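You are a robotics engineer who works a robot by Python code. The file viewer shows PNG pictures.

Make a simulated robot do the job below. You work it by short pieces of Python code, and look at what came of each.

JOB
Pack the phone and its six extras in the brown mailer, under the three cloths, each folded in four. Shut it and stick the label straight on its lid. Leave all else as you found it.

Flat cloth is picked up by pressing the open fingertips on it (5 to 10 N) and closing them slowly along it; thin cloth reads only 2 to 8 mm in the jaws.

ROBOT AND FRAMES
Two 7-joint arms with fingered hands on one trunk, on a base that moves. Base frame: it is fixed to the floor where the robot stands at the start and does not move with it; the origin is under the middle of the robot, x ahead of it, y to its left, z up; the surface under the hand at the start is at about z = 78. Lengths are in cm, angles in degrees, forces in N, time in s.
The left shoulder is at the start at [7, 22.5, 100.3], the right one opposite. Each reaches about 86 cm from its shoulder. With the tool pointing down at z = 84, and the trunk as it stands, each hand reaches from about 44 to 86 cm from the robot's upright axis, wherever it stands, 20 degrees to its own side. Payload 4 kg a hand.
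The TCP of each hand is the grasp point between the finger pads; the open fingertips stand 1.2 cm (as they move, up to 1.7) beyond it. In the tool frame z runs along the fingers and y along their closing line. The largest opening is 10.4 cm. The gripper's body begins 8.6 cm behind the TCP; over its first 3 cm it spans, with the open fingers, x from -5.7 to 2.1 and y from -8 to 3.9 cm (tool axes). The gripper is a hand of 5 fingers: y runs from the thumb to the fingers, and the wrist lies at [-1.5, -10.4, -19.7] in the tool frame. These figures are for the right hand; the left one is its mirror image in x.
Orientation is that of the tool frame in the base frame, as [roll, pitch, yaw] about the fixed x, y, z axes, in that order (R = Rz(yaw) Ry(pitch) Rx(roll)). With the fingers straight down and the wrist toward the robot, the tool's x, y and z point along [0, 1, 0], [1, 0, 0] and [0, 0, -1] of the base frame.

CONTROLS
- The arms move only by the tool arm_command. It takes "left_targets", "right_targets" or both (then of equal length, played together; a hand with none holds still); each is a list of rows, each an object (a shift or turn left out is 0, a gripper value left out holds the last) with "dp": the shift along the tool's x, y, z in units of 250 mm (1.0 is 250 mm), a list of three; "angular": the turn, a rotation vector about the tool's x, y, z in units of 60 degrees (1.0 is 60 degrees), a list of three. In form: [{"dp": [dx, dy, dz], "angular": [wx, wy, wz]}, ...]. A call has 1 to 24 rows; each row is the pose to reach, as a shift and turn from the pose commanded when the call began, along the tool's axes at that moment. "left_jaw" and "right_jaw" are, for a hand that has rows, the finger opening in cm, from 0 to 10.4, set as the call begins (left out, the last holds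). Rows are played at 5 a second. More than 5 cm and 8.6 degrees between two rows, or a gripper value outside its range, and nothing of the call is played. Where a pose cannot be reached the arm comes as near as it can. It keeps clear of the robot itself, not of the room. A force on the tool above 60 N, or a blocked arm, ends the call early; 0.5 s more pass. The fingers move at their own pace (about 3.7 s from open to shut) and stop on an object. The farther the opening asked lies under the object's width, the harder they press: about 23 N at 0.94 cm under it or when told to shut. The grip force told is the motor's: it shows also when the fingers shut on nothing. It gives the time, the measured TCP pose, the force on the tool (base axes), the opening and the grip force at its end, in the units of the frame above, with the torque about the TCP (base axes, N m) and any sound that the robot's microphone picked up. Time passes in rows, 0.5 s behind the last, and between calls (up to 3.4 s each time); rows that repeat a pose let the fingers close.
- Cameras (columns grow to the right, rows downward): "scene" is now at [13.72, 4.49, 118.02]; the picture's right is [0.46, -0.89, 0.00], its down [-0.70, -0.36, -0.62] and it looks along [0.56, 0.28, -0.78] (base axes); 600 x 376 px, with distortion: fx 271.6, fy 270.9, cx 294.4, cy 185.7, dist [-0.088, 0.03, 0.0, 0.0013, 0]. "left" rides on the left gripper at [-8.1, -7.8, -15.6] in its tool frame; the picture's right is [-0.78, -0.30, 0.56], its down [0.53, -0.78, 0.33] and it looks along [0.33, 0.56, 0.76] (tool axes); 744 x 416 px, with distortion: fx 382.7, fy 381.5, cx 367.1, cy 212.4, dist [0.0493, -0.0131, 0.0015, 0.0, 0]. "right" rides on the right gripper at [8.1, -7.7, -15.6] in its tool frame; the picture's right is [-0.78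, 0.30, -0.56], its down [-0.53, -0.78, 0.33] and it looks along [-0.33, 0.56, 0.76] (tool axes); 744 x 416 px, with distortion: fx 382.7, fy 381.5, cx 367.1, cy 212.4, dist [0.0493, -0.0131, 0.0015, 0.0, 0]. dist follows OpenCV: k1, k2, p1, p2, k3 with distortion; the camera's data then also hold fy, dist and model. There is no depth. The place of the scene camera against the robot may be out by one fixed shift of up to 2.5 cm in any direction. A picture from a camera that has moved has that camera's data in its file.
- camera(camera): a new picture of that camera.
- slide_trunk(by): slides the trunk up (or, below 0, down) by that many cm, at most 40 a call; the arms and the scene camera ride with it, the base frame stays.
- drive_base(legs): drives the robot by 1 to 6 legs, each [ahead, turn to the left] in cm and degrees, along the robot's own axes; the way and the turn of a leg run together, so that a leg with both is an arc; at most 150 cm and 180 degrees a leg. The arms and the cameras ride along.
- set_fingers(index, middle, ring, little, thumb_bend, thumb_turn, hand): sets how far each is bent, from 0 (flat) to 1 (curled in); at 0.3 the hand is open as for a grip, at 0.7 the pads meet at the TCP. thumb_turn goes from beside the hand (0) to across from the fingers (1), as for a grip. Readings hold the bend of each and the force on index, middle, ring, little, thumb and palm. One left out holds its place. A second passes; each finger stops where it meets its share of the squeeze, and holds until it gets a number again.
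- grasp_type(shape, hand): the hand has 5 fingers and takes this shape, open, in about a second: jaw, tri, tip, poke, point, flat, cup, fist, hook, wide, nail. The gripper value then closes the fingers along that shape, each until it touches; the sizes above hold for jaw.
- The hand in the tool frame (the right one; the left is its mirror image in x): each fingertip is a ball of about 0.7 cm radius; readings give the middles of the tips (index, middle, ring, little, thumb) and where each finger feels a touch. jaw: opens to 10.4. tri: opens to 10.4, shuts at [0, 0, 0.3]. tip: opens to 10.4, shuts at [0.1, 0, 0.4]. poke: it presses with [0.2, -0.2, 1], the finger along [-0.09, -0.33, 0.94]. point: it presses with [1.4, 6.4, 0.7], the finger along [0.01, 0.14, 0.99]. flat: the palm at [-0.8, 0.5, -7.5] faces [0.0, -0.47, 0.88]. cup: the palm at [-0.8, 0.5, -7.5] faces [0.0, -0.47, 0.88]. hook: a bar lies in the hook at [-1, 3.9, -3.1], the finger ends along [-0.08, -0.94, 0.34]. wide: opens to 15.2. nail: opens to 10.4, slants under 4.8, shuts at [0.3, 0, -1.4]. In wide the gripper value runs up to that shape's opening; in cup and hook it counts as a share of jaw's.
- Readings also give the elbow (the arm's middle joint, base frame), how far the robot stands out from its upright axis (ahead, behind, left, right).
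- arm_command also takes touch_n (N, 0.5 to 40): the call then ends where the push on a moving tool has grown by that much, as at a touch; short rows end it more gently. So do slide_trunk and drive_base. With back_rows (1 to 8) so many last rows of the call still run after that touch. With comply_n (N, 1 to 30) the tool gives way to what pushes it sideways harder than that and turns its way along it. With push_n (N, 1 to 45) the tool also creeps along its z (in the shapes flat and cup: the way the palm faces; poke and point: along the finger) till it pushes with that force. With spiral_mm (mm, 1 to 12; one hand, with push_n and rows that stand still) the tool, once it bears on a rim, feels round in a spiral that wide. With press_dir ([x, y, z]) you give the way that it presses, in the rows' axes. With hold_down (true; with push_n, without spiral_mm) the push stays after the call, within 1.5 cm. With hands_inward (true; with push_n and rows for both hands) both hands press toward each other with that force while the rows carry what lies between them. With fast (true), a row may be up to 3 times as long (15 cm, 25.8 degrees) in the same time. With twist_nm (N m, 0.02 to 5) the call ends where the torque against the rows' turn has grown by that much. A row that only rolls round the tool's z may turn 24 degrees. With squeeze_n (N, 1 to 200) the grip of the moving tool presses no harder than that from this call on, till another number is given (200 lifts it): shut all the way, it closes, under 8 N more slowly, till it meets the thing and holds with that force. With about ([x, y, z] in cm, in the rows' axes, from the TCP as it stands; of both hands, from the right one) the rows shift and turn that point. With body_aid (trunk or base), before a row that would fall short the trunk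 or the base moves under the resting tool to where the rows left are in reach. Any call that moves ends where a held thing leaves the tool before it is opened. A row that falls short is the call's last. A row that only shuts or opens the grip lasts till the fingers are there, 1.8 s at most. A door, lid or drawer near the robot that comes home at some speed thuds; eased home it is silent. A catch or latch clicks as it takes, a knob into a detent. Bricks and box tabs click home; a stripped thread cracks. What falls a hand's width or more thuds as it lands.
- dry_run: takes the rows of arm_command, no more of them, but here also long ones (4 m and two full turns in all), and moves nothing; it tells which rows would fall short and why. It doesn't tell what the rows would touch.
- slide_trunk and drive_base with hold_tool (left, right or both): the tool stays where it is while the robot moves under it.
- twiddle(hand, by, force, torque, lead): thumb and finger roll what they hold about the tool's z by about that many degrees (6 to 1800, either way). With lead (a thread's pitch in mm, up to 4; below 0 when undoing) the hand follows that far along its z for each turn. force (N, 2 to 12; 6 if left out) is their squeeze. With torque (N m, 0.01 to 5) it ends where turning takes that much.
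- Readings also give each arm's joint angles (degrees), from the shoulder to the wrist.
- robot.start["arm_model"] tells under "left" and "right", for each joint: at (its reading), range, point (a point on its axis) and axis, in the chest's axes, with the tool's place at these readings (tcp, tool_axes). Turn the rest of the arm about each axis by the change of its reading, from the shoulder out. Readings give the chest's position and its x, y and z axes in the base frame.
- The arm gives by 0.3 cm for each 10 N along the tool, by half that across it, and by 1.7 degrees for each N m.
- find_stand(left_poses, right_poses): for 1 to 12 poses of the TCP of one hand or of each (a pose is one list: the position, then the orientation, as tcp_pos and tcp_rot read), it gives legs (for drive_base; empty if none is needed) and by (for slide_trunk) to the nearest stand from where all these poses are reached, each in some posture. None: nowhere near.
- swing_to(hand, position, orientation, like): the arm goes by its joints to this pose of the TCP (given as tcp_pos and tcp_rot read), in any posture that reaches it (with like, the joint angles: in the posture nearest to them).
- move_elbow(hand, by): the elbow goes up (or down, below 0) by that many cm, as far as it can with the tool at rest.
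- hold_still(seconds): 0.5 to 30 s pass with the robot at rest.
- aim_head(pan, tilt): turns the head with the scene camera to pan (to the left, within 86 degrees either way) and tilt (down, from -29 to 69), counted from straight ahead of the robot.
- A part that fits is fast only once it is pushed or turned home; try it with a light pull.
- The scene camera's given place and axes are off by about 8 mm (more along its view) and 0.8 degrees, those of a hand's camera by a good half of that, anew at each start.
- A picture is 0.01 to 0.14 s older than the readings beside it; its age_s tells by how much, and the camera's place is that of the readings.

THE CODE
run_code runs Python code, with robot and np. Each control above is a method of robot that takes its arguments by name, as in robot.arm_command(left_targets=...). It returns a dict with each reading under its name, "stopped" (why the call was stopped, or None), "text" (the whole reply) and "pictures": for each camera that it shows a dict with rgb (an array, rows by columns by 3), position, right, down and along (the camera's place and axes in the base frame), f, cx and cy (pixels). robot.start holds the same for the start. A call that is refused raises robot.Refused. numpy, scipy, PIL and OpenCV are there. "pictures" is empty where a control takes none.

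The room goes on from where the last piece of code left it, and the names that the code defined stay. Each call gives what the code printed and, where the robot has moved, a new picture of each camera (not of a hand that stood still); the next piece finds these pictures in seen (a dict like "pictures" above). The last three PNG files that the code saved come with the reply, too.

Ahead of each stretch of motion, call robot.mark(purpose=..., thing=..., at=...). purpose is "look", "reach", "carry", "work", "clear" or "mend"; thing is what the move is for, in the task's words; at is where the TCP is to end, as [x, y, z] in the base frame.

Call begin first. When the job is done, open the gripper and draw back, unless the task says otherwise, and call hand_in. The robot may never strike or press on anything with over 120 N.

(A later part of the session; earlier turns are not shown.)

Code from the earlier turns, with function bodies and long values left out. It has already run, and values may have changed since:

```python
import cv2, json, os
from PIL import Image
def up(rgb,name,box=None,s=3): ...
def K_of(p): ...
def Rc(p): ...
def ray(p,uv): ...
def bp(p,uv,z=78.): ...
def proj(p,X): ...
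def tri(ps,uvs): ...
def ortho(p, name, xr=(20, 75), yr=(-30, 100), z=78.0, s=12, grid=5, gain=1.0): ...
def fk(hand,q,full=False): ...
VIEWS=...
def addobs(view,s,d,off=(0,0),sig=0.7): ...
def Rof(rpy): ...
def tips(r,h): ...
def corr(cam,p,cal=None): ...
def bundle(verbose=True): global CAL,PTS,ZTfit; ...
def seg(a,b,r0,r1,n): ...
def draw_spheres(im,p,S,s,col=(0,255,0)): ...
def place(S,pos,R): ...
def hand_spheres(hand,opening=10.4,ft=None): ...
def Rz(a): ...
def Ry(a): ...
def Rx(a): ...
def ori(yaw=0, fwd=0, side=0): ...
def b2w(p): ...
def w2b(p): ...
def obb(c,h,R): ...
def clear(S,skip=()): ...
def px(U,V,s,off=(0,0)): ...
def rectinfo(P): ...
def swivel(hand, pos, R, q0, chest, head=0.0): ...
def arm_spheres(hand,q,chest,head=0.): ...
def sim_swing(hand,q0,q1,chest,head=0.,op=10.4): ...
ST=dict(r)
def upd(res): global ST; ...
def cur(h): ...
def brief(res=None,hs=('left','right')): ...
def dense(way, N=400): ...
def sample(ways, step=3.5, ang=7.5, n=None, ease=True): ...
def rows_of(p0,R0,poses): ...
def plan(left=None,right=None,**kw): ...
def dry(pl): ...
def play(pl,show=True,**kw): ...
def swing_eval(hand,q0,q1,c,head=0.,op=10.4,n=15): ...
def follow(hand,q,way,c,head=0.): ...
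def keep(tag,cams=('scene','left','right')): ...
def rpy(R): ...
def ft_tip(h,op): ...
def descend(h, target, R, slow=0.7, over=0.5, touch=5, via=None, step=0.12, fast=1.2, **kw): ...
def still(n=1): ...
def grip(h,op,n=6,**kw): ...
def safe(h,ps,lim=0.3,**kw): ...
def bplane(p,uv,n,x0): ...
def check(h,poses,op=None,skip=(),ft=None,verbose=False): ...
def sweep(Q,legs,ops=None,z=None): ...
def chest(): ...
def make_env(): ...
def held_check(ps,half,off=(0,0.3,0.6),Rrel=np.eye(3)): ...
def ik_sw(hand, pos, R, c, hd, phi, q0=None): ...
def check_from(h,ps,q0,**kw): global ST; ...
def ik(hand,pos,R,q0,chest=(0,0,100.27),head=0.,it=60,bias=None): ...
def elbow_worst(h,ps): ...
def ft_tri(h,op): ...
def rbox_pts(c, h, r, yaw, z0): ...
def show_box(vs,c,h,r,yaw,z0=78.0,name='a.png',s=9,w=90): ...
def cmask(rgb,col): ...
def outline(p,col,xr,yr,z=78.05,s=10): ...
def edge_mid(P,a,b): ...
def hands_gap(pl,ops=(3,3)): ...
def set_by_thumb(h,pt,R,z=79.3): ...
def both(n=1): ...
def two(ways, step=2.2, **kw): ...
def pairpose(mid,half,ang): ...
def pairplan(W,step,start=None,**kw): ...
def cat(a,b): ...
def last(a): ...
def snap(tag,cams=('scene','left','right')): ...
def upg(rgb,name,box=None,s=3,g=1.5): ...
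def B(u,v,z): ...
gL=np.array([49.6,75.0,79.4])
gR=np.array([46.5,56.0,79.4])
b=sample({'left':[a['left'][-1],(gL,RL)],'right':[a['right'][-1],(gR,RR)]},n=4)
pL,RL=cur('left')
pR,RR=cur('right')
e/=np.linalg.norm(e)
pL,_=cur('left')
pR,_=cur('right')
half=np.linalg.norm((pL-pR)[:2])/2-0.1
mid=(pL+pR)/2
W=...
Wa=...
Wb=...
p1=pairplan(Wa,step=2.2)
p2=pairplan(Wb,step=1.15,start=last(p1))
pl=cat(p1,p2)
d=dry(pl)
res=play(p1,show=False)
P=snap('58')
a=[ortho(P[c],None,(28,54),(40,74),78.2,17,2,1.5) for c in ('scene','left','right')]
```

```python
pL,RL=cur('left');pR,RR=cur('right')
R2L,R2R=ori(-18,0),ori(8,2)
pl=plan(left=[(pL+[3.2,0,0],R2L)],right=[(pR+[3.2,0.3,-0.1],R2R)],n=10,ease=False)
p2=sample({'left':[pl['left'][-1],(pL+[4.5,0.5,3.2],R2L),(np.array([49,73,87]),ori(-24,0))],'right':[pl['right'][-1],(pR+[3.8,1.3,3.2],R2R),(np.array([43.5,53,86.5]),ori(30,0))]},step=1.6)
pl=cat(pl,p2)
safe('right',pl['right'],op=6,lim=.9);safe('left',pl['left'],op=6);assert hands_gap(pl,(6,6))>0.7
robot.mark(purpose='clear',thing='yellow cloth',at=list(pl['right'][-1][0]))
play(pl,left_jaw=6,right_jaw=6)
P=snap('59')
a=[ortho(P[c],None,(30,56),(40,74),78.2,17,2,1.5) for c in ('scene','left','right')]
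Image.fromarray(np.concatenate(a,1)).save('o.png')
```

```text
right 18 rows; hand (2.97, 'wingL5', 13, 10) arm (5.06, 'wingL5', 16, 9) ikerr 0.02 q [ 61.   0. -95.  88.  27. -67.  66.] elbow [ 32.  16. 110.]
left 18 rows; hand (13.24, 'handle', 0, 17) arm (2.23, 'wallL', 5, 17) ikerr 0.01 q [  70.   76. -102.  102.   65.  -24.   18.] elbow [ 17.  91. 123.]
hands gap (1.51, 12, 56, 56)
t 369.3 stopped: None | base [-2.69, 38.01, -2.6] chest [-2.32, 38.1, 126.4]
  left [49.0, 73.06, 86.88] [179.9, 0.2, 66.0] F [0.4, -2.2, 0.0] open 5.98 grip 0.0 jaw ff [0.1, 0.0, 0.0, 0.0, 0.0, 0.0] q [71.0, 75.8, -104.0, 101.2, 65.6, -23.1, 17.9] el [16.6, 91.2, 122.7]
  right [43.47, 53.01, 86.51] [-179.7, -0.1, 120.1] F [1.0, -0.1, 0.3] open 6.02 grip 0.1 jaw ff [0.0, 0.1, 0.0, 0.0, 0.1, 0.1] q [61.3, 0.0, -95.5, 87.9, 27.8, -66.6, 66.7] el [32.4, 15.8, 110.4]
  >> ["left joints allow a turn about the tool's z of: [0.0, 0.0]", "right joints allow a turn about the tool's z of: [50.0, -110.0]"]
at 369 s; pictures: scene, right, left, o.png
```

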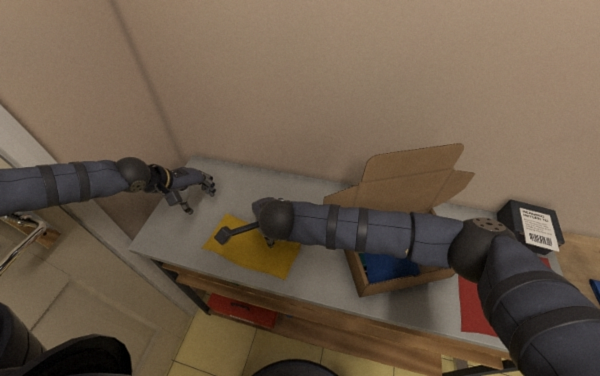

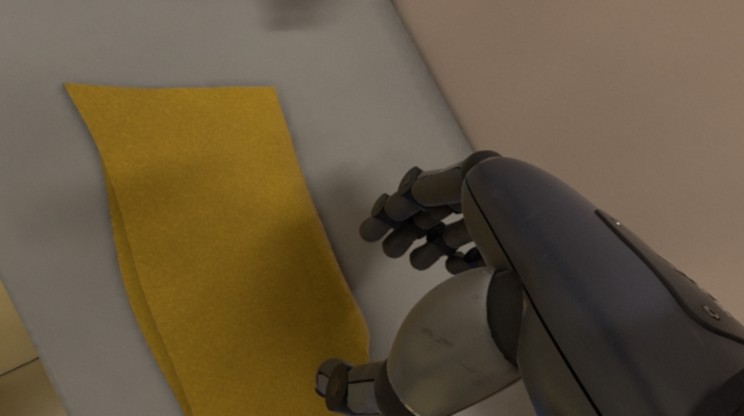

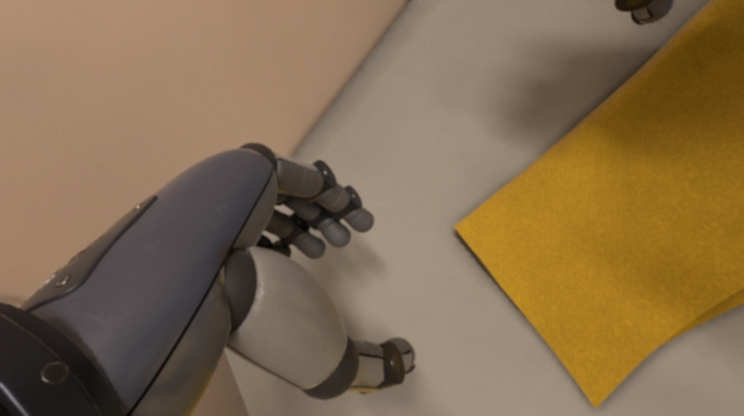

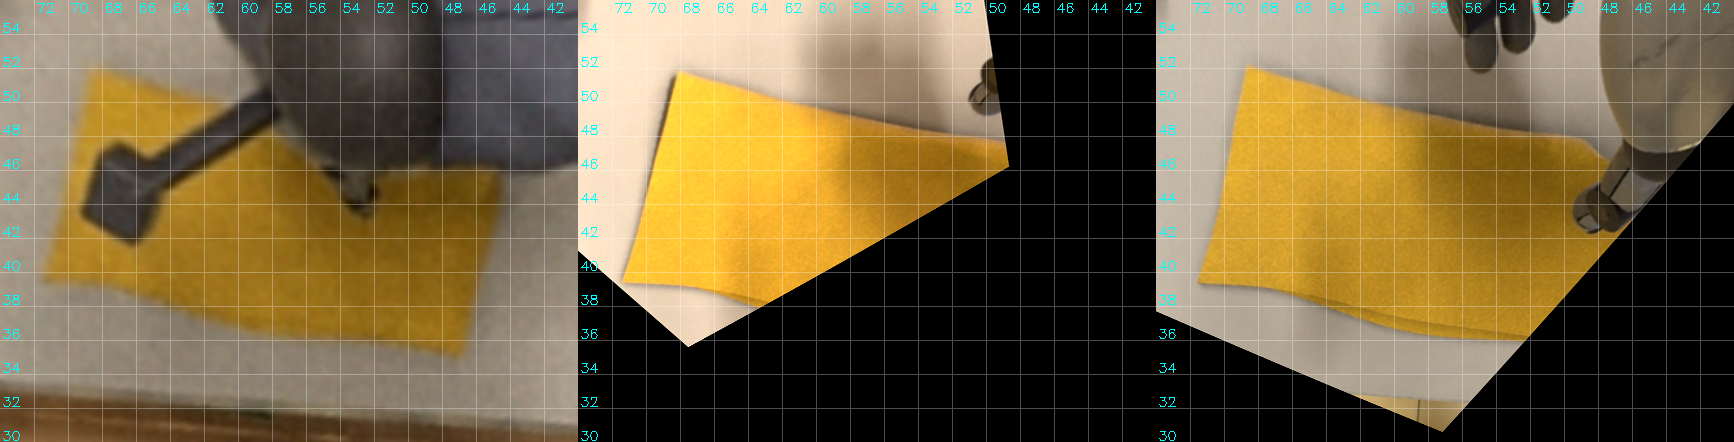

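```python
RR=ori(79,1,0);g=np.array([42.7,57.9,79.45])
pl=plan(right=[(np.array([42.8,56.5,84.5]),ori(60,0,0)),(g+[0,0,2.2],RR),(g,RR)],step=1.3,ang=7)
safe('right',pl['right'],op=7.5,lim=.9);assert hands_gap({'left':[cur('left')]*len(pl['right']),'right':pl['right']},(6,7.5))>1
robot.mark(purpose='reach',thing='yellow cloth',at=list(g))
play(pl,right_jaw=7.5,show=False)
res=upd(robot.arm_command(right_targets=still(6),push_n=9));brief(res,('right',));print(tips(ST,'right'))
res=upd(robot.arm_command(right_targets=still(15),right_jaw=0,squeeze_n=18,push_n=8));brief(res,('right',))
p,R=cur('right')
pl=plan(right=[(p+[-0.7,-0.5,5],R)],step=1.3)
robot.mark(purpose='work',thing='yellow cloth',at=list(pl['right'][-1][0]))
play(pl)
P=snap('60')
upg(P['scene']['rgb'],'s.png',(200,190,330,300),8,1.6)
upg(P['right']['rgb'],'r.png',(100,100,600,416),2.5,1.7)
```

```text
right 11 rows; hand (4.78, 'wingL5', 0, 9) arm (3.13, 'wingL5', 11, 10) ikerr 0.01 q [  63.   -8. -106.   62.   77.  -30.   -9.] elbow [ 33.  20. 111.]
hands gap (8.48, 7, 21, 43)
t 373.4 stopped: None | base [-2.69, 38.01, -2.6] chest [-2.42, 38.1, 126.41]
  right [42.79, 58.02, 79.25] [179.3, 0.1, 168.8] F [-0.1, -1.2, 9.0] open 7.68 grip 0.0 jaw ff [0.1, 0.1, 0.0, 0.1, 0.0, 0.1] q [55.8, -7.0, -94.1, 60.7, 67.8, -37.5, -13.5] el [30.6, 19.9, 108.0]
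  >> ['left_mean force: [-0.06, -2.05, -0.7]', 'right_mean force: [0.57, -0.63, 7.61]', "right joints allow a turn about the tool's z of: [60.0, -30.0]"]
[[43.04 62.52 78.86]
 [44.76 62.22 78.91]
 [46.39 61.91 79.3 ]
 [47.76 61.59 80.63]
 [41.96 53.49 78.98]]
t 379.9 stopped: None | base [-2.69, 38.01, -2.6] chest [-2.41, 38.07, 126.41]
  right [42.76, 58.0, 79.22] [179.0, 0.0, 168.8] F [-0.7, -2.3, 8.6] open 0.19 grip 18.3 jaw ff [0.1, 0.0, 0.0, 0.0, 0.1, 0.0] q [55.6, -6.9, -93.9, 60.8, 67.8, -37.3, -13.7] el [30.5, 19.9, 107.9]
  >> ['left_mean force: [0.39, -1.88, -0.75]', 'right_mean force: [-0.46, -1.62, 7.99]', "right joints allow a turn about the tool's z of: [60.0, -30.0]"]
t 381.5 stopped: None | base [-2.69, 38.01, -2.6] chest [-2.32, 38.13, 126.41]
  right [42.09, 57.46, 83.86] [179.0, 0.0, 168.7] F [0.6, 1.3, -0.7] open 0.12 grip 18.2 jaw ff [0.1, 0.0, 0.1, 0.0, 0.1, 0.0] q [59.3, -3.1, -92.3, 71.6, 64.1, -42.5, -5.5] el [31.9, 17.7, 109.6]
  >> ["right joints allow a turn about the tool's z of: [70.0, -40.0]"]
at 382 s; pictures: scene, right, s.png, r.png
```

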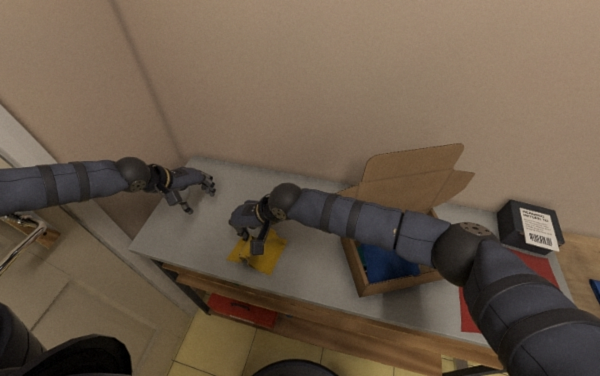

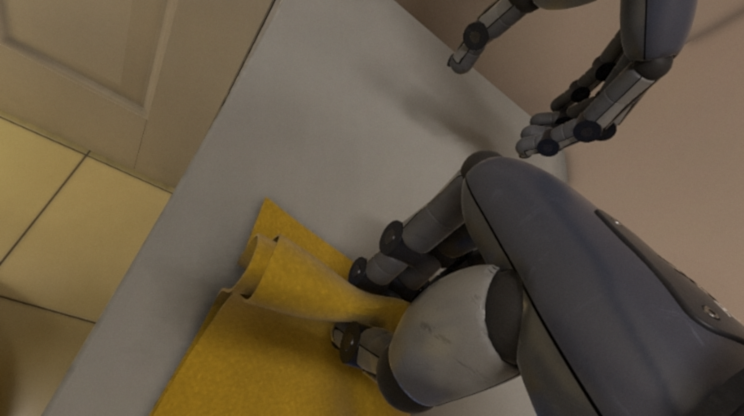

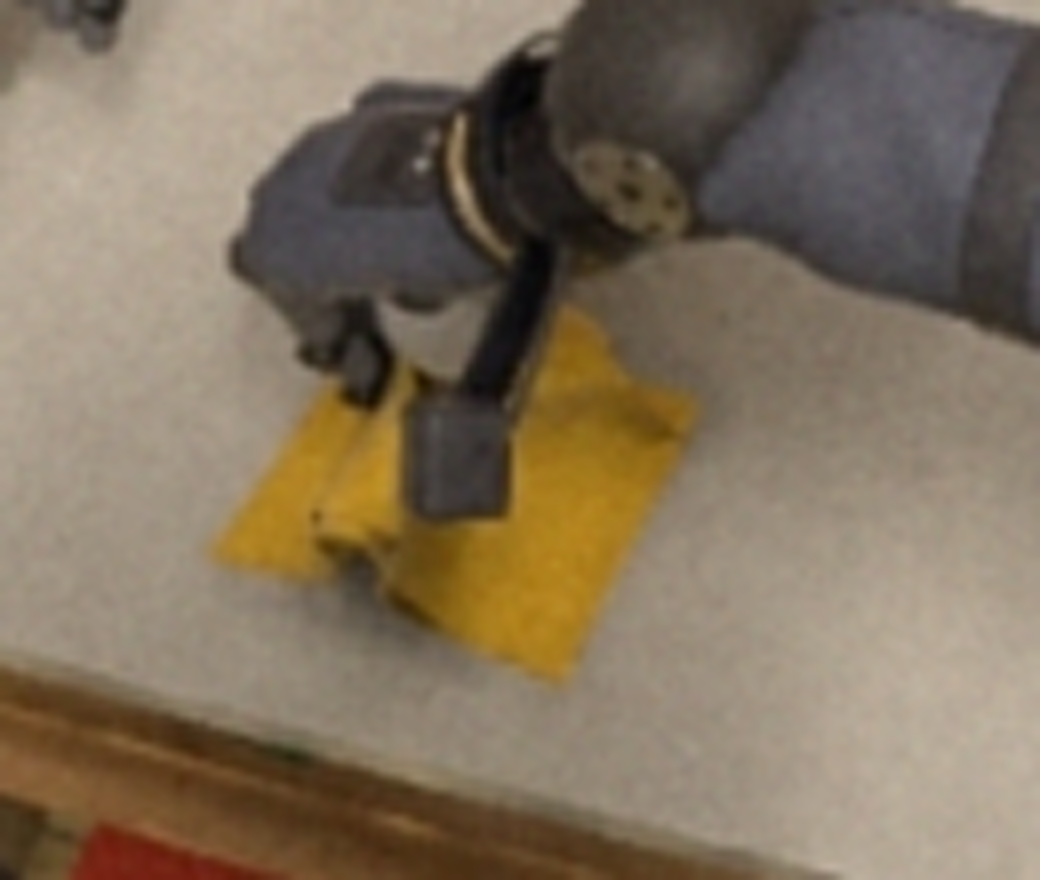

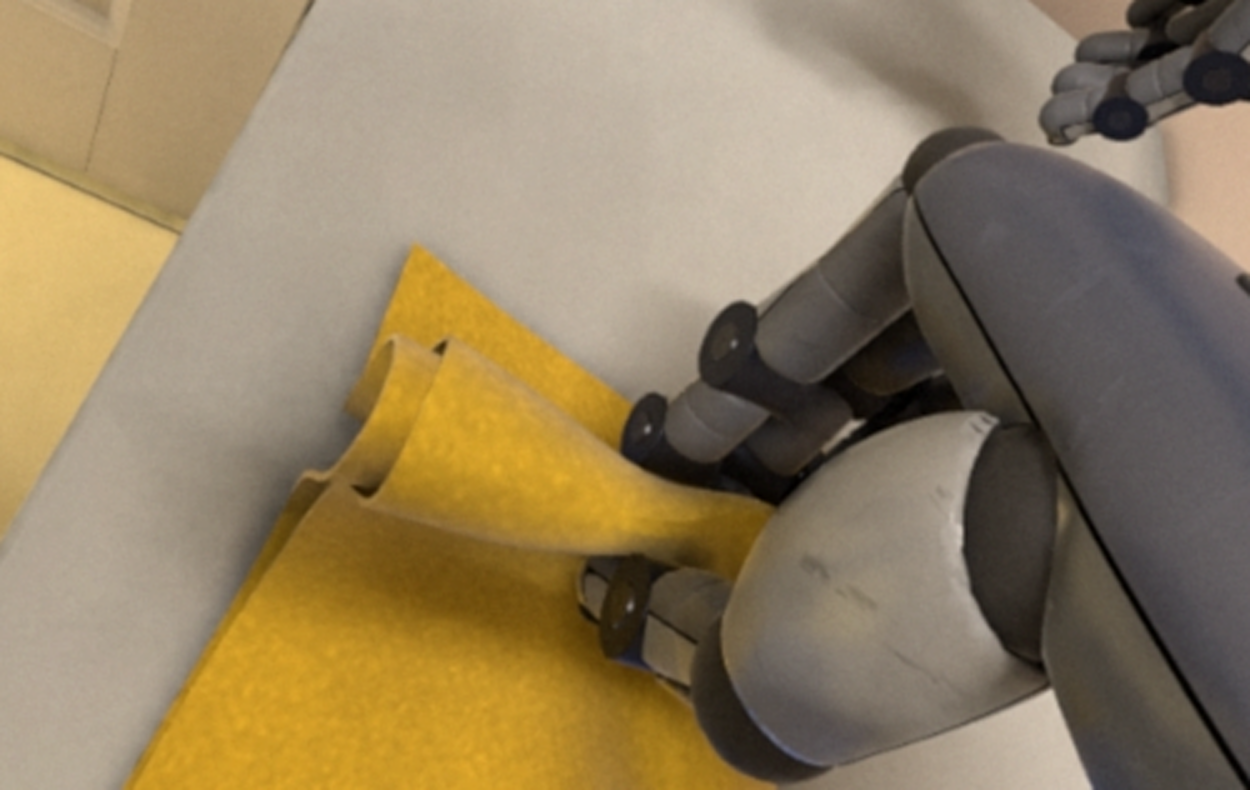

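```python
P=snap('60')
a=[ortho(P[c],None,(30,56),(42,72),78.2,18,2,1.5) for c in ('scene','left','right')]
Image.fromarray(np.concatenate(a,1)).save('o.png')
print(tips(ST,'right'))
```

```text
[[41.44 57.25 83.71]
 [43.24 56.94 83.6 ]
 [44.68 56.79 83.81]
 [46.76 58.91 85.11]
 [41.72 55.68 83.64]]
at 382 s; pictures: o.png
```

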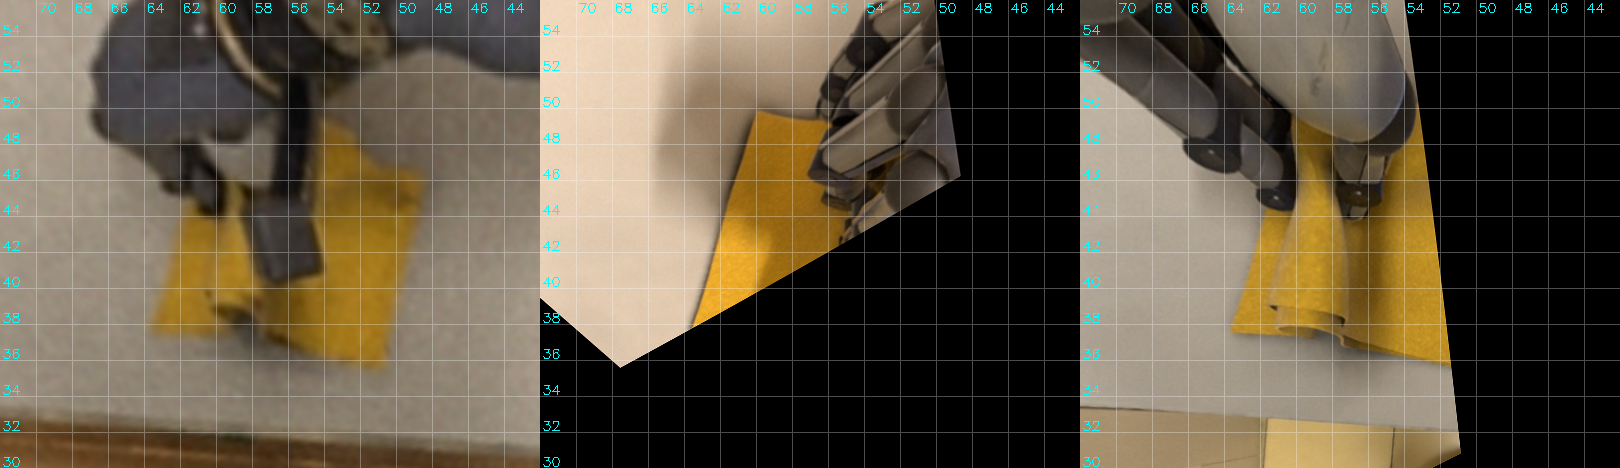

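```python
RB=ori(110.4,0,0)
pr=plan(right=[(np.array([41.0,55.5,88.3]),ori(84)),(B(0.5,27,89.6),ori(101)),(B(-0.2,19,89.4),RB),(B(-0.2,16,89.2),RB)],step=2.0)['right']
pll=plan(left=[(np.array([44,69,91]),ori(-20,-3)),(np.array([38,62,95]),ori(-15,-10))],n=len(pr))['left']
pl={'right':pr,'left':pll}
p2=sample({'right':[pr[-1],(B(-0.2,13,88.9),RB),(B(-0.2,8,88.3),ori(110.4,2)),(B(-0.2,5.2,86),ori(110.4,4)),(B(-0.2,3.5,83.8),ori(110.4,6))]},n=15)
safe('right',pr+p2['right'],op=0,lim=.7);safe('left',pl['left'],op=6);assert hands_gap(pl,(6,0))>1;d=dry(pl)
assert 'every row is in reach' in d['text']
robot.mark(purpose='carry',thing='yellow cloth',at=list(p2['right'][-1][0]))
res=play(pl,show=False)
if not res['stopped']: play(p2)
P=snap('61',('scene','right'))
upg(P['scene']['rgb'],'s.png',(330,200,470,310),8,1.7)
upg(P['right']['rgb'],'r.png',(0,60,600,416),2.2,1.8)
```

```text
right 30 rows; hand (1.23, 'sideL', 31, 20) arm (2.8, 'lid', 12, 26) ikerr 0.02 q [ 57.  38. -81.  76. 113. -67. -90.] elbow [ 26.  -5. 112.]
left 15 rows; hand (13.22, 'handle', 0, 0) arm (1.55, 'wallL', 5, 7) ikerr 0.02 q [ 75.  76. -97. 135.  49. -61.  57.] elbow [ 17.  91. 124.]
hands gap (9.7, 2, 56, 7)
dry: every row is in reach
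left fingertips at the last pose, as now bent (base frame): [[41.3, 60.5, 94.0], [41.7, 62.1, 94.0], [42.2, 63.7, 94.4], [43.0, 65.0, 95.5], [34.3, 63.0, 95.4]]
right fingertips at the last pose, as now bent (base frame): [[39.8, 34.0, 89.0], [41.4, 34.6, 89.0], [42.8, 35.3, 89.2], [43.4, 38.2, 90.4], [40.9, 32.7, 89.0]]
t 388.3 stopped: None | base [-2.69, 38.01, -2.6] chest [-2.32, 38.11, 126.28]
  right [44.61, 22.85, 83.77] [173.8, -0.1, -159.7] F [0.0, 1.1, 0.1] open 0.07 grip 18.0 jaw ff [0.0, 0.1, 0.0, 0.0, 0.1, 0.1] q [57.8, 38.0, -81.4, 76.5, 113.4, -66.4, -89.9] el [25.7, -4.6, 112.0]
  >> ["right joints allow a turn about the tool's z of: [50.0, -110.0]"]
at 388 s; pictures: scene, right, left, s.png, r.png
```

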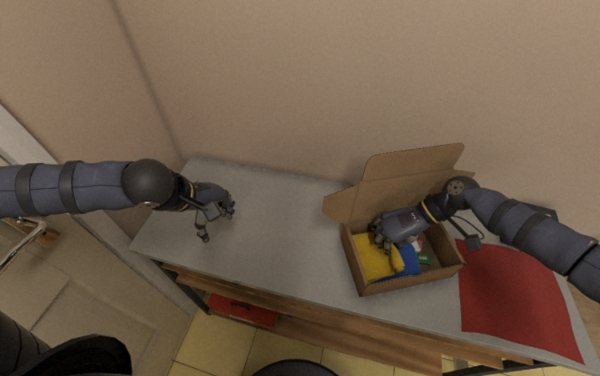

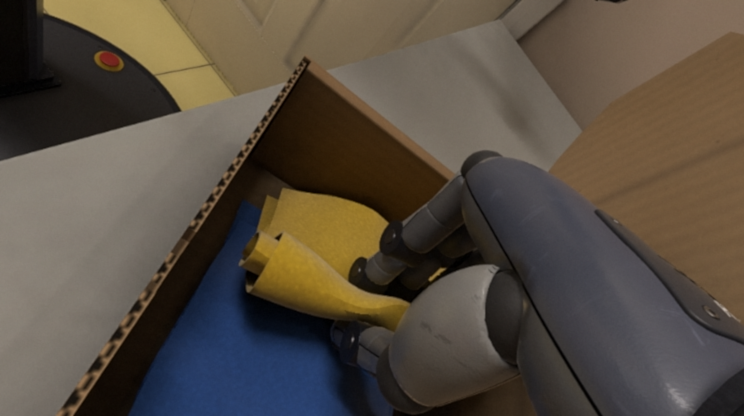

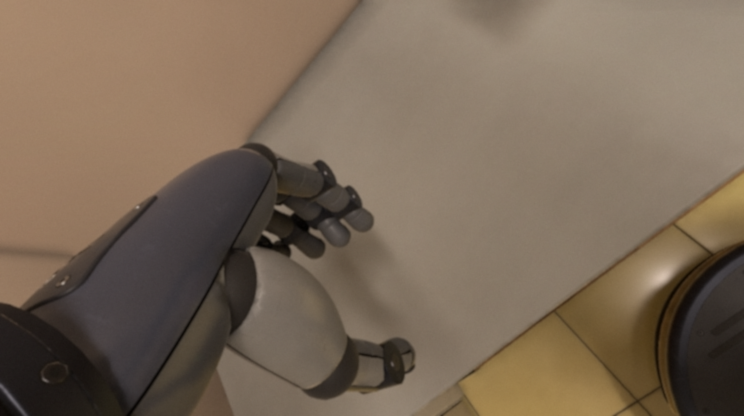

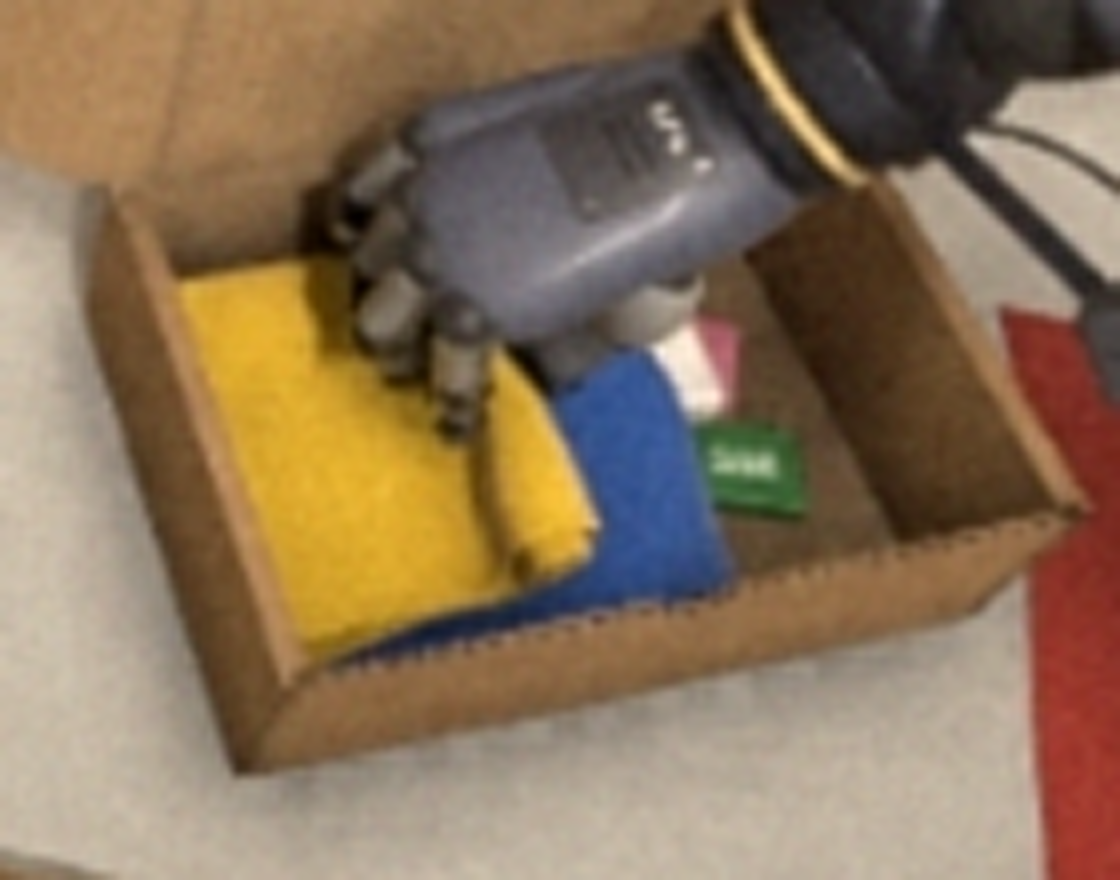

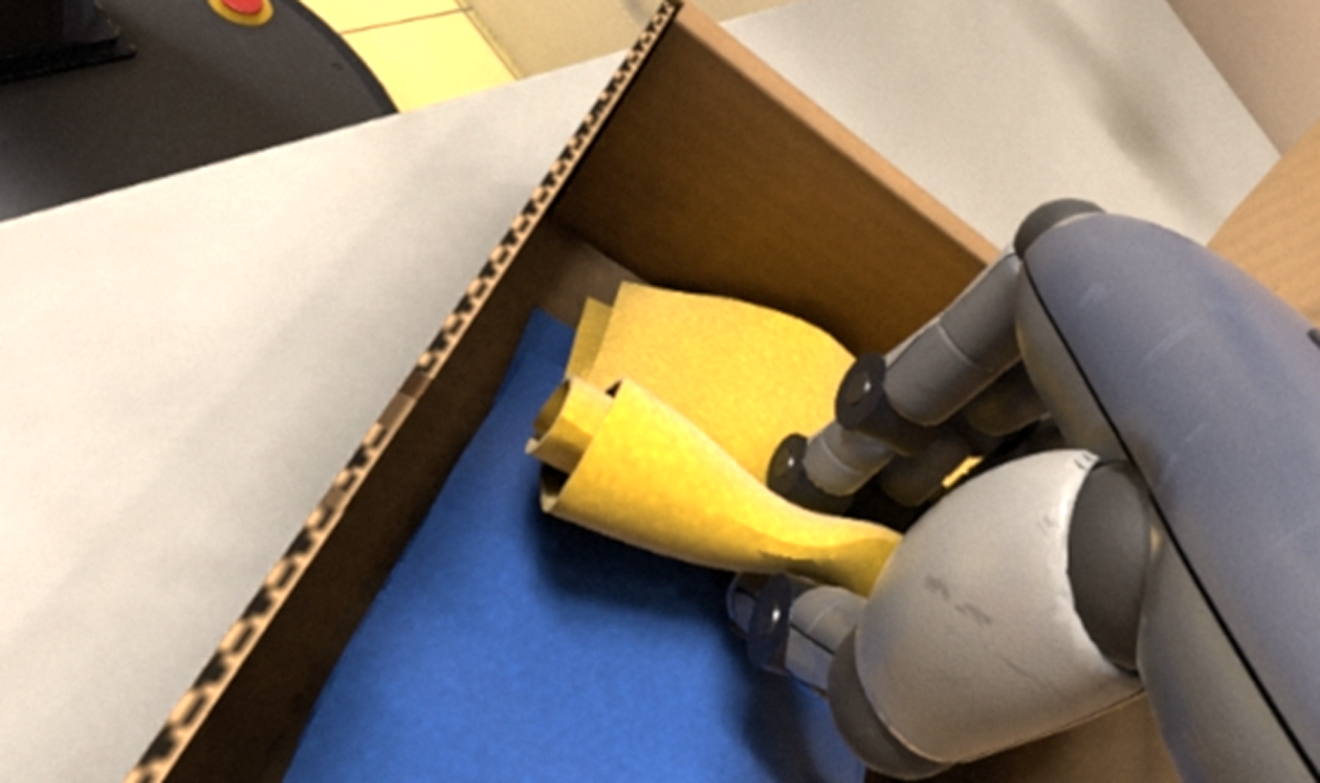

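```python
p,R=cur('right')
a=plan(right=[(B(-0.2,2.4,83.6),R)],n=2,ease=False)
play(a,show=False) if False else None
a=plan(right=[(B(-0.2,0.0,83.5),ori(110.4,8))],n=10,ease=False)['right']
b=sample({'right':[a[-1],(B(-0.2,-1,86.5),ori(110.4,8)),(B(-1.5,-0.5,91.5),ori(98,4))]},n=7)['right']
pl={'right':a+b}
safe('right',pl['right'],op=5.5,lim=.7)
robot.mark(purpose='clear',thing='yellow cloth',at=list(pl['right'][-1][0]))
play(pl,right_jaw=5.5)
P=snap('62',('scene','right'))
upg(P['scene']['rgb'],'s.png',(330,200,470,310),8,1.7)
upg(P['right']['rgb'],'r.png',(0,60,600,416),2.2,1.8)
print(list(VIEWS))
```

```text
right 17 rows; hand (2.31, 'lid', 40, 0) arm (2.76, 'lid', 13, 0) ikerr 0.01 q [ 63.  50. -80.  91. 113. -63. -74.] elbow [ 23. -10. 116.]
t 392.1 stopped: None | base [-2.69, 38.01, -2.6] chest [-2.33, 38.09, 126.33]
  right [44.69, 18.55, 91.39] [175.9, -0.1, -172.2] F [-0.3, 0.3, -0.4] open 5.47 grip 0.0 jaw ff [0.0, 0.1, 0.0, 0.1, 0.1, 0.0] q [62.3, 50.4, -78.5, 90.8, 112.1, -63.5, -73.5] el [22.4, -9.9, 116.2]
  >> ["right joints allow a turn about the tool's z of: [200.0, -130.0]"]
['S0', 'SL', 'SR', 'R0', 'L0', 'S1', 'L1', 'R1', 'S2', 'R2', 'R3', 'S4', 'S5', 'L5', 'R5', 'S6', 'L6', 'R6', 'S7', 'L7', 'R7', 'S8', 'L8', 'S9', 'L9', 'L10', 'L11', 'L12', 'L13', 'S14', 'L14', 'S15', 'L15', 'L16', 'S17', 'L17', 'L18', 'L19', 'S20', 'L20', 'S21', 'L21', 'S22', 'L22', 'S23', 'S24', 'L24', 'R24', 'S25', 'L25', 'R25', 'S26', 'L26', 'R26', 'S27', 'L27', 'R27', 'S28', 'L28', 'R28', 'S29', 'L29', 'R29', 'S30', 'L30', 'R30', 'S31', 'L31', 'R31', 'L32', 'R32', 'L33', 'R33', 'S34', 'L34', 'R34', 'S35', 'L35', 'R35', 'S36', 'L36', 'R36', 'S37', 'L37', 'R37', 'S38', 'L38', 'R38', 'S39', 'L39', 'R39', 'S40', 'L40', 'R40', 'S41', 'L41', 'R41', 'S42', 'L42', 'R42', 'S43', 'L43',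 'R43', 'S44', 'L44', 'R44', 'S45', 'L45', 'R45', 'S46', 'L46', 'R46', 'S47', 'L47', 'R47', 'S48', 'L48', 'R48', 'S49', 'L49', 'R49', 'S50', 'L50', 'R50', 'S51', 'L51', 'R51', 'S52', 'L52', 'R52', 'S53', 'L53', 'S54', 'L54', 'R54', 'S55', 'L55', 'R55', 'S56', 'L56', 'R56', 'S57', 'L57', 'R57', 'S58', 'L58', 'R58', 'S59', 'L59', 'R59', 'S60', 'L60', 'R60', 'S61', 'R61', 'S62', 'R62']
at 392 s; pictures: scene, right, s.png, r.png
```

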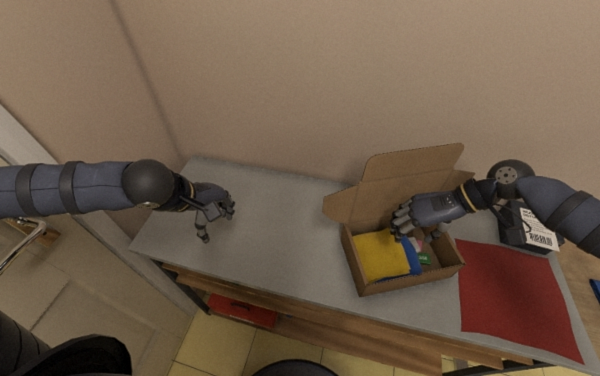

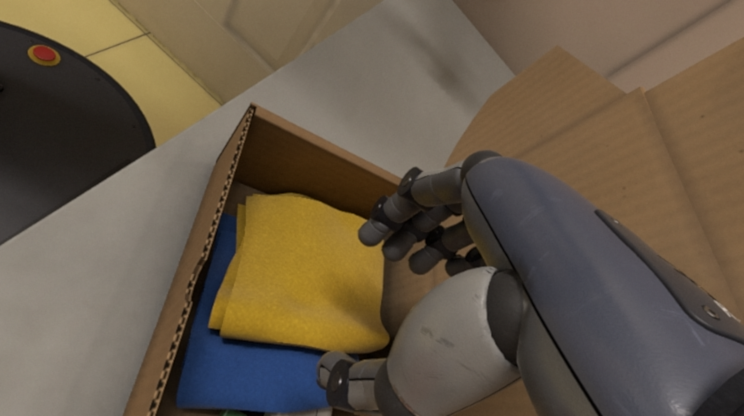

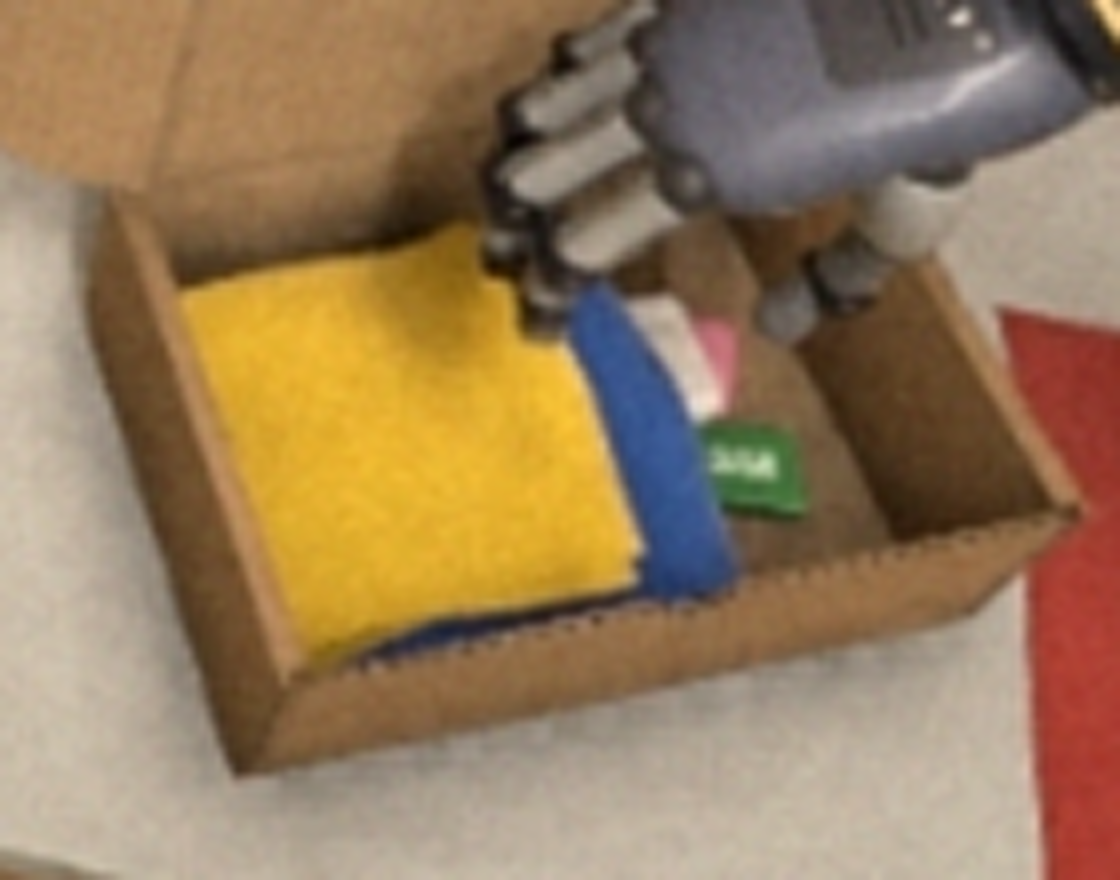

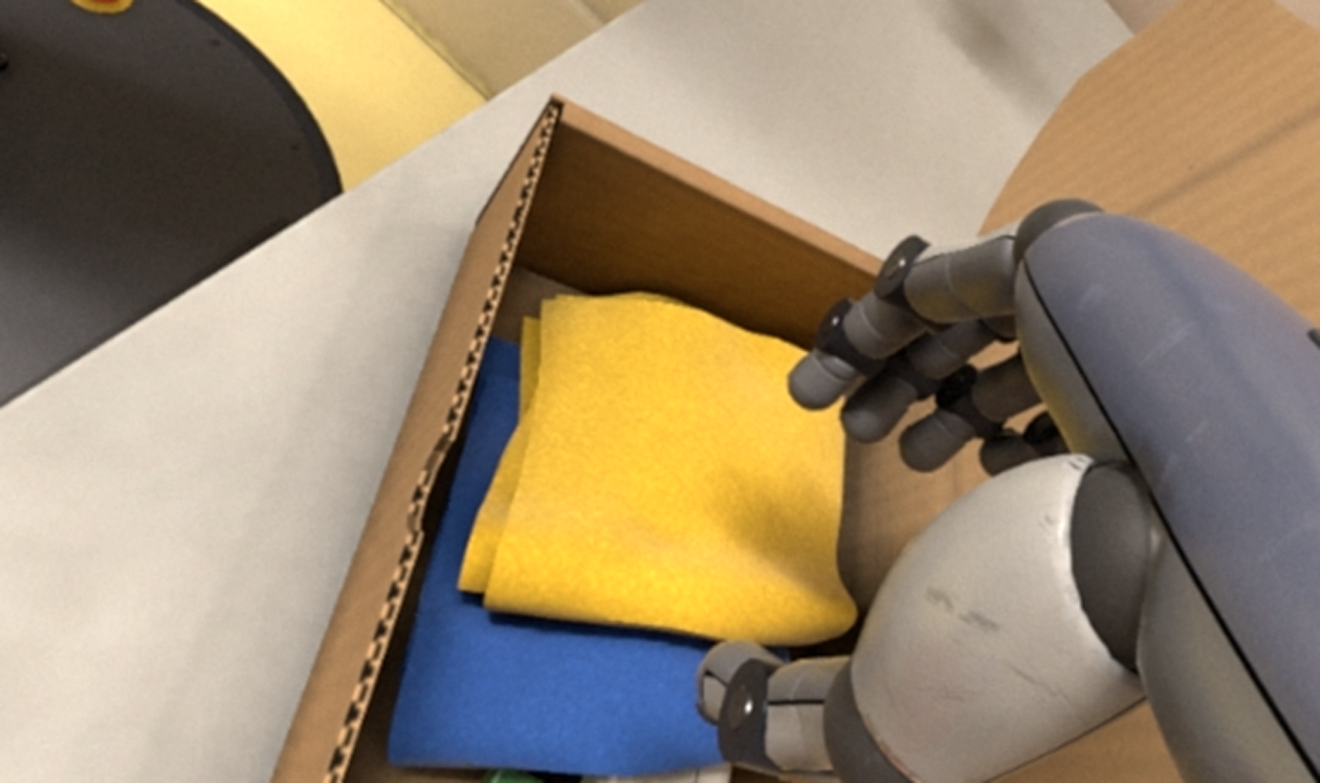

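```python
def orthob(p,ur,vr,z,s=20,gain=1.6,grid=2):
    H=int((ur[1]-ur[0])*s);W=int((vr[1]-vr[0])*s)
    us=ur[1]-(np.arange(H)+.5)/s; vs=vr[1]-(np.arange(W)+.5)/s
    UU,VV=np.meshgrid(us,vs,indexing='ij')
    X=b2w(np.c_[UU.ravel(),VV.ravel(),np.full(UU.size,z)])
    uv=proj(p,X).astype(np.float32).reshape(H,W,2)
    im=cv2.remap(p['rgb'],uv[...,0],uv[...,1],cv2.INTER_CUBIC)
    im=np.clip(im.astype(float)*gain,0,255).astype(np.uint8);ov=im.copy()
    for x in np.arange(np.ceil(ur[0]/grid)*grid,ur[1],grid):
        r=int((ur[1]-x)*s); cv2.line(ov,(0,r),(W,r),(255,255,255),1)
    for y in np.arange(np.ceil(vr[0]/grid)*grid,vr[1],grid):
        c=int((vr[1]-y)*s); cv2.line(ov,(c,0),(c,H),(255,255,255),1)
    im=cv2.addWeighted(ov,.25,im,.75,0)
    for x in np.arange(np.ceil(ur[0]/grid)*grid,ur[1],grid):
        cv2.putText(im,'%g'%x,(2,int((ur[1]-x)*s)-2),cv2.FONT_HERSHEY_SIMPLEX,.45,(0,255,255),1)
    for y in np.arange(np.ceil(vr[0]/grid)*grid,vr[1],grid):
        cv2.putText(im,'%g'%y,(int((vr[1]-y)*s)+2,12),cv2.FONT_HERSHEY_SIMPLEX,.45,(0,255,255),1)
    return im
a=[orthob(P['right'],(-10,10),(-14,14),z) for z in (80.8,86.4)]+[orthob(P['scene'],(-10,10),(-14,14),86.4)]
Image.fromarray(np.concatenate(a,1)).save('o.png')
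up(VIEWS['SR'][1]['rgb'],'sr.png',None,2)
print(VIEWS['SR'][1]['position'],VIEWS['SR'][1]['along'],ST['trunk travel'] if 'trunk travel' in ST else [ (k,ST[k]) for k in ST if 'trunk' in k])
```

```text
[ 14.97  -4.63 119.72] [ 0.67 -0.31 -0.67] [('trunk travel left (down, up)', [-75.9, 18.1])]
at 392 s; pictures: o.png, sr.png
```

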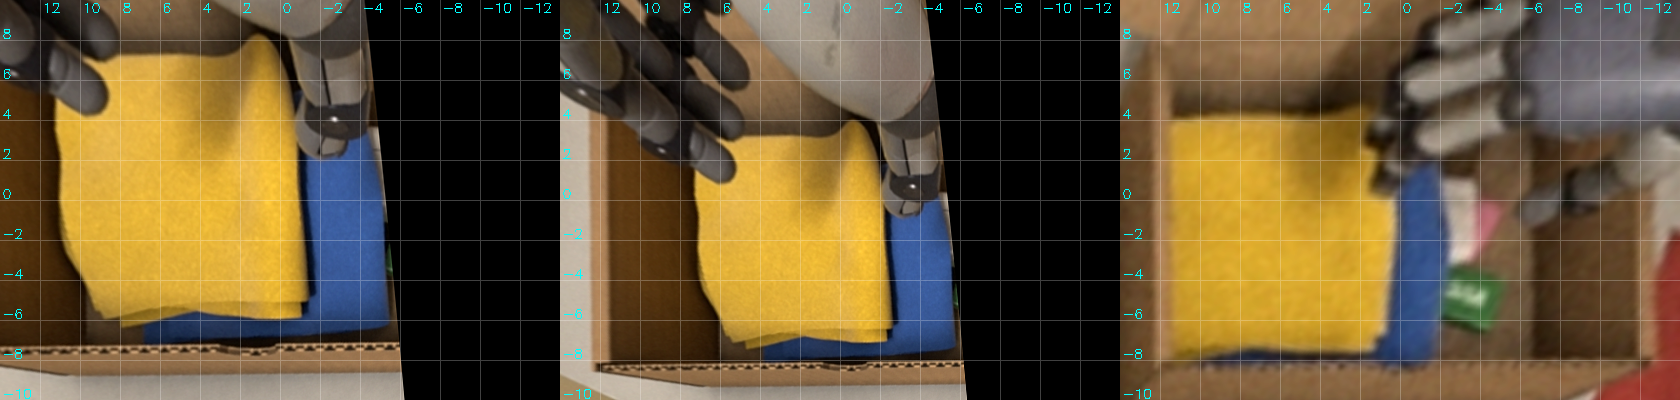

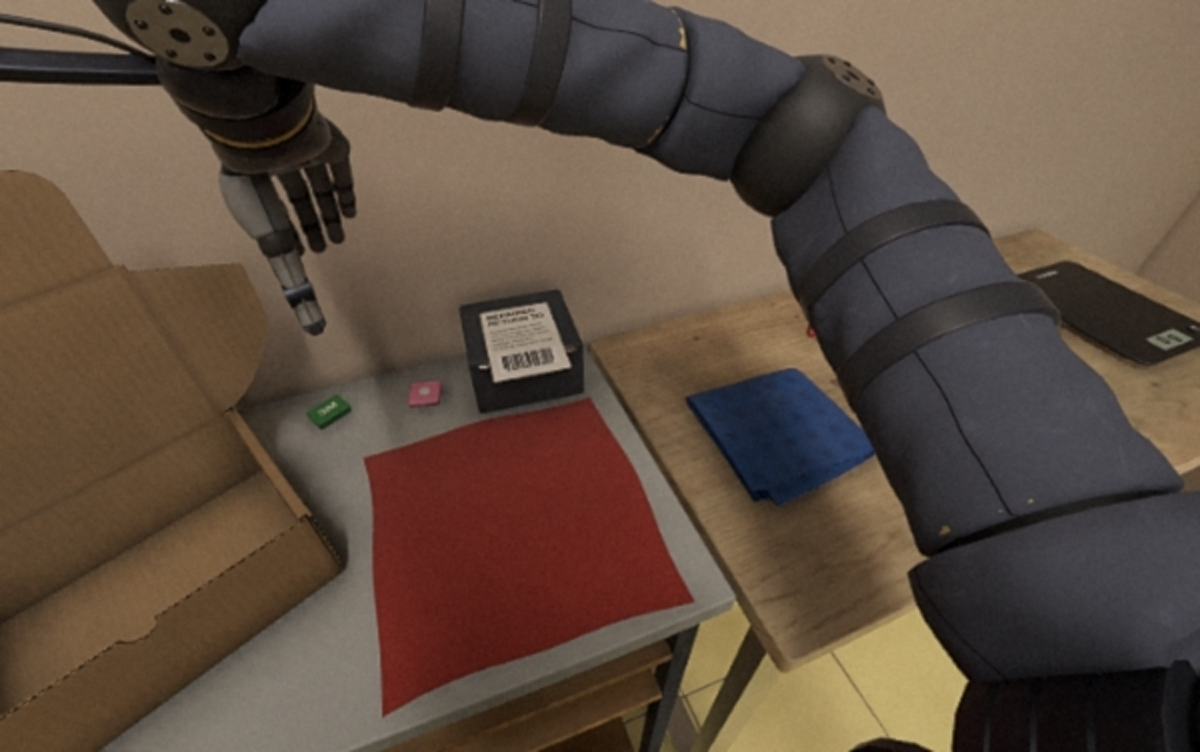

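```python
pl=plan(right=[(np.array([39,15,95]),ori(55,-3)),(np.array([36,12.5,96]),ori(12,-6))],step=3,ang=8)
safe('right',pl['right'],op=5.5,lim=.7);qR=check.q.copy();d=dry(pl)
legs=[[-43,2.6],[15,-60],[26,0],[17,67]]
sweep({'left':np.array(ST['left_joint angles']),'right':qR},legs)
```

```text
right 13 rows; hand (3.85, 'lid', 43, 0) arm (7.35, 'lid', 16, 0) ikerr 0 q [ 61.  75. -82. 137.  45. -63.  56.] elbow [ 11. -16. 121.]
dry: every row is in reach
right fingertips at the last pose, as now bent (base frame): [[39.2, 13.8, 95.3], [39.6, 12.1, 95.3], [40.0, 10.5, 95.7], [40.6, 9.1, 96.8], [32.6, 11.7, 96.1]]
leg (-43, 2.6) -> -45.7 39.0 0.0 (2.33, 'wallL', 67, 'left', 0)
leg (15, -60) -> -33.3 31.8 -60.0 (5.53, 'wallL', 67, 'left', 0)
leg (26, 0) -> -20.3 9.3 -60.0 (15.12, 'table', 31, 'left', 11)
leg (17, 67) -> -5.9 2.1 7.0 (6.47, 'front', 31, 'left', 9)
at 392 s; pictures: scene
```

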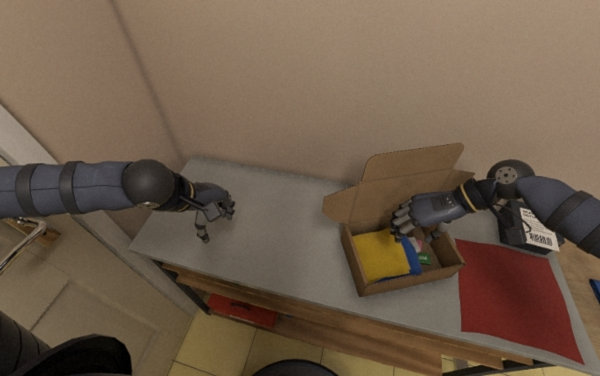

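```python
robot.mark(purpose='clear',thing='mailer',at=list(pl['right'][-1][0]))
play(pl,right_jaw=5.0)
robot.mark(purpose='reach',thing='red cloth',at=[32.5,-19.5,96])
res=upd(robot.drive_base(legs=[[-46,2.6],[15,-60],[28,0],[17,67]]));brief(res)
P=snap('63')
```

```text
t 395.2 stopped: None | base [-2.69, 38.01, -2.6] chest [-2.32, 38.1, 126.43]
  right [36.01, 12.51, 95.99] [-174.3, 0.0, 102.1] F [0.2, 0.7, 0.0] open 5.02 grip 0.0 jaw ff [0.0, 0.0, 0.1, 0.0, 0.1, 0.0] q [58.3, 74.6, -78.9, 137.3, 44.3, -63.2, 55.9] el [11.2, -16.4, 121.2]
  >> ["right joints allow a turn about the tool's z of: [110.0, -230.0]"]
t 405.4 stopped: None | base [-7.48, 1.1, 7.0] chest [-7.39, 0.73, 126.29]
  left [28.28, 31.11, 94.99] [-170.0, 0.0, 84.7] F [-0.2, -0.5, -0.3] open 5.98 grip 0.1 jaw ff [0.1, 0.0, 0.0, 0.1, 0.1, 0.1] q [77.2, 76.4, -99.3, 135.0, 49.0, -60.5, 57.2] el [2.3, 56.4, 123.8]
  right [34.76, -18.02, 96.05] [-174.4, 0.0, 112.0] F [-0.1, 0.6, 0.0] open 5.02 grip 0.1 jaw ff [0.0, 0.1, 0.0, 0.1, 0.0, 0.1] q [61.7, 74.9, -82.1, 137.4, 44.7, -62.7, 56.2] el [15.3, -50.8, 121.5]
at 405 s; pictures: scene, right, left
```

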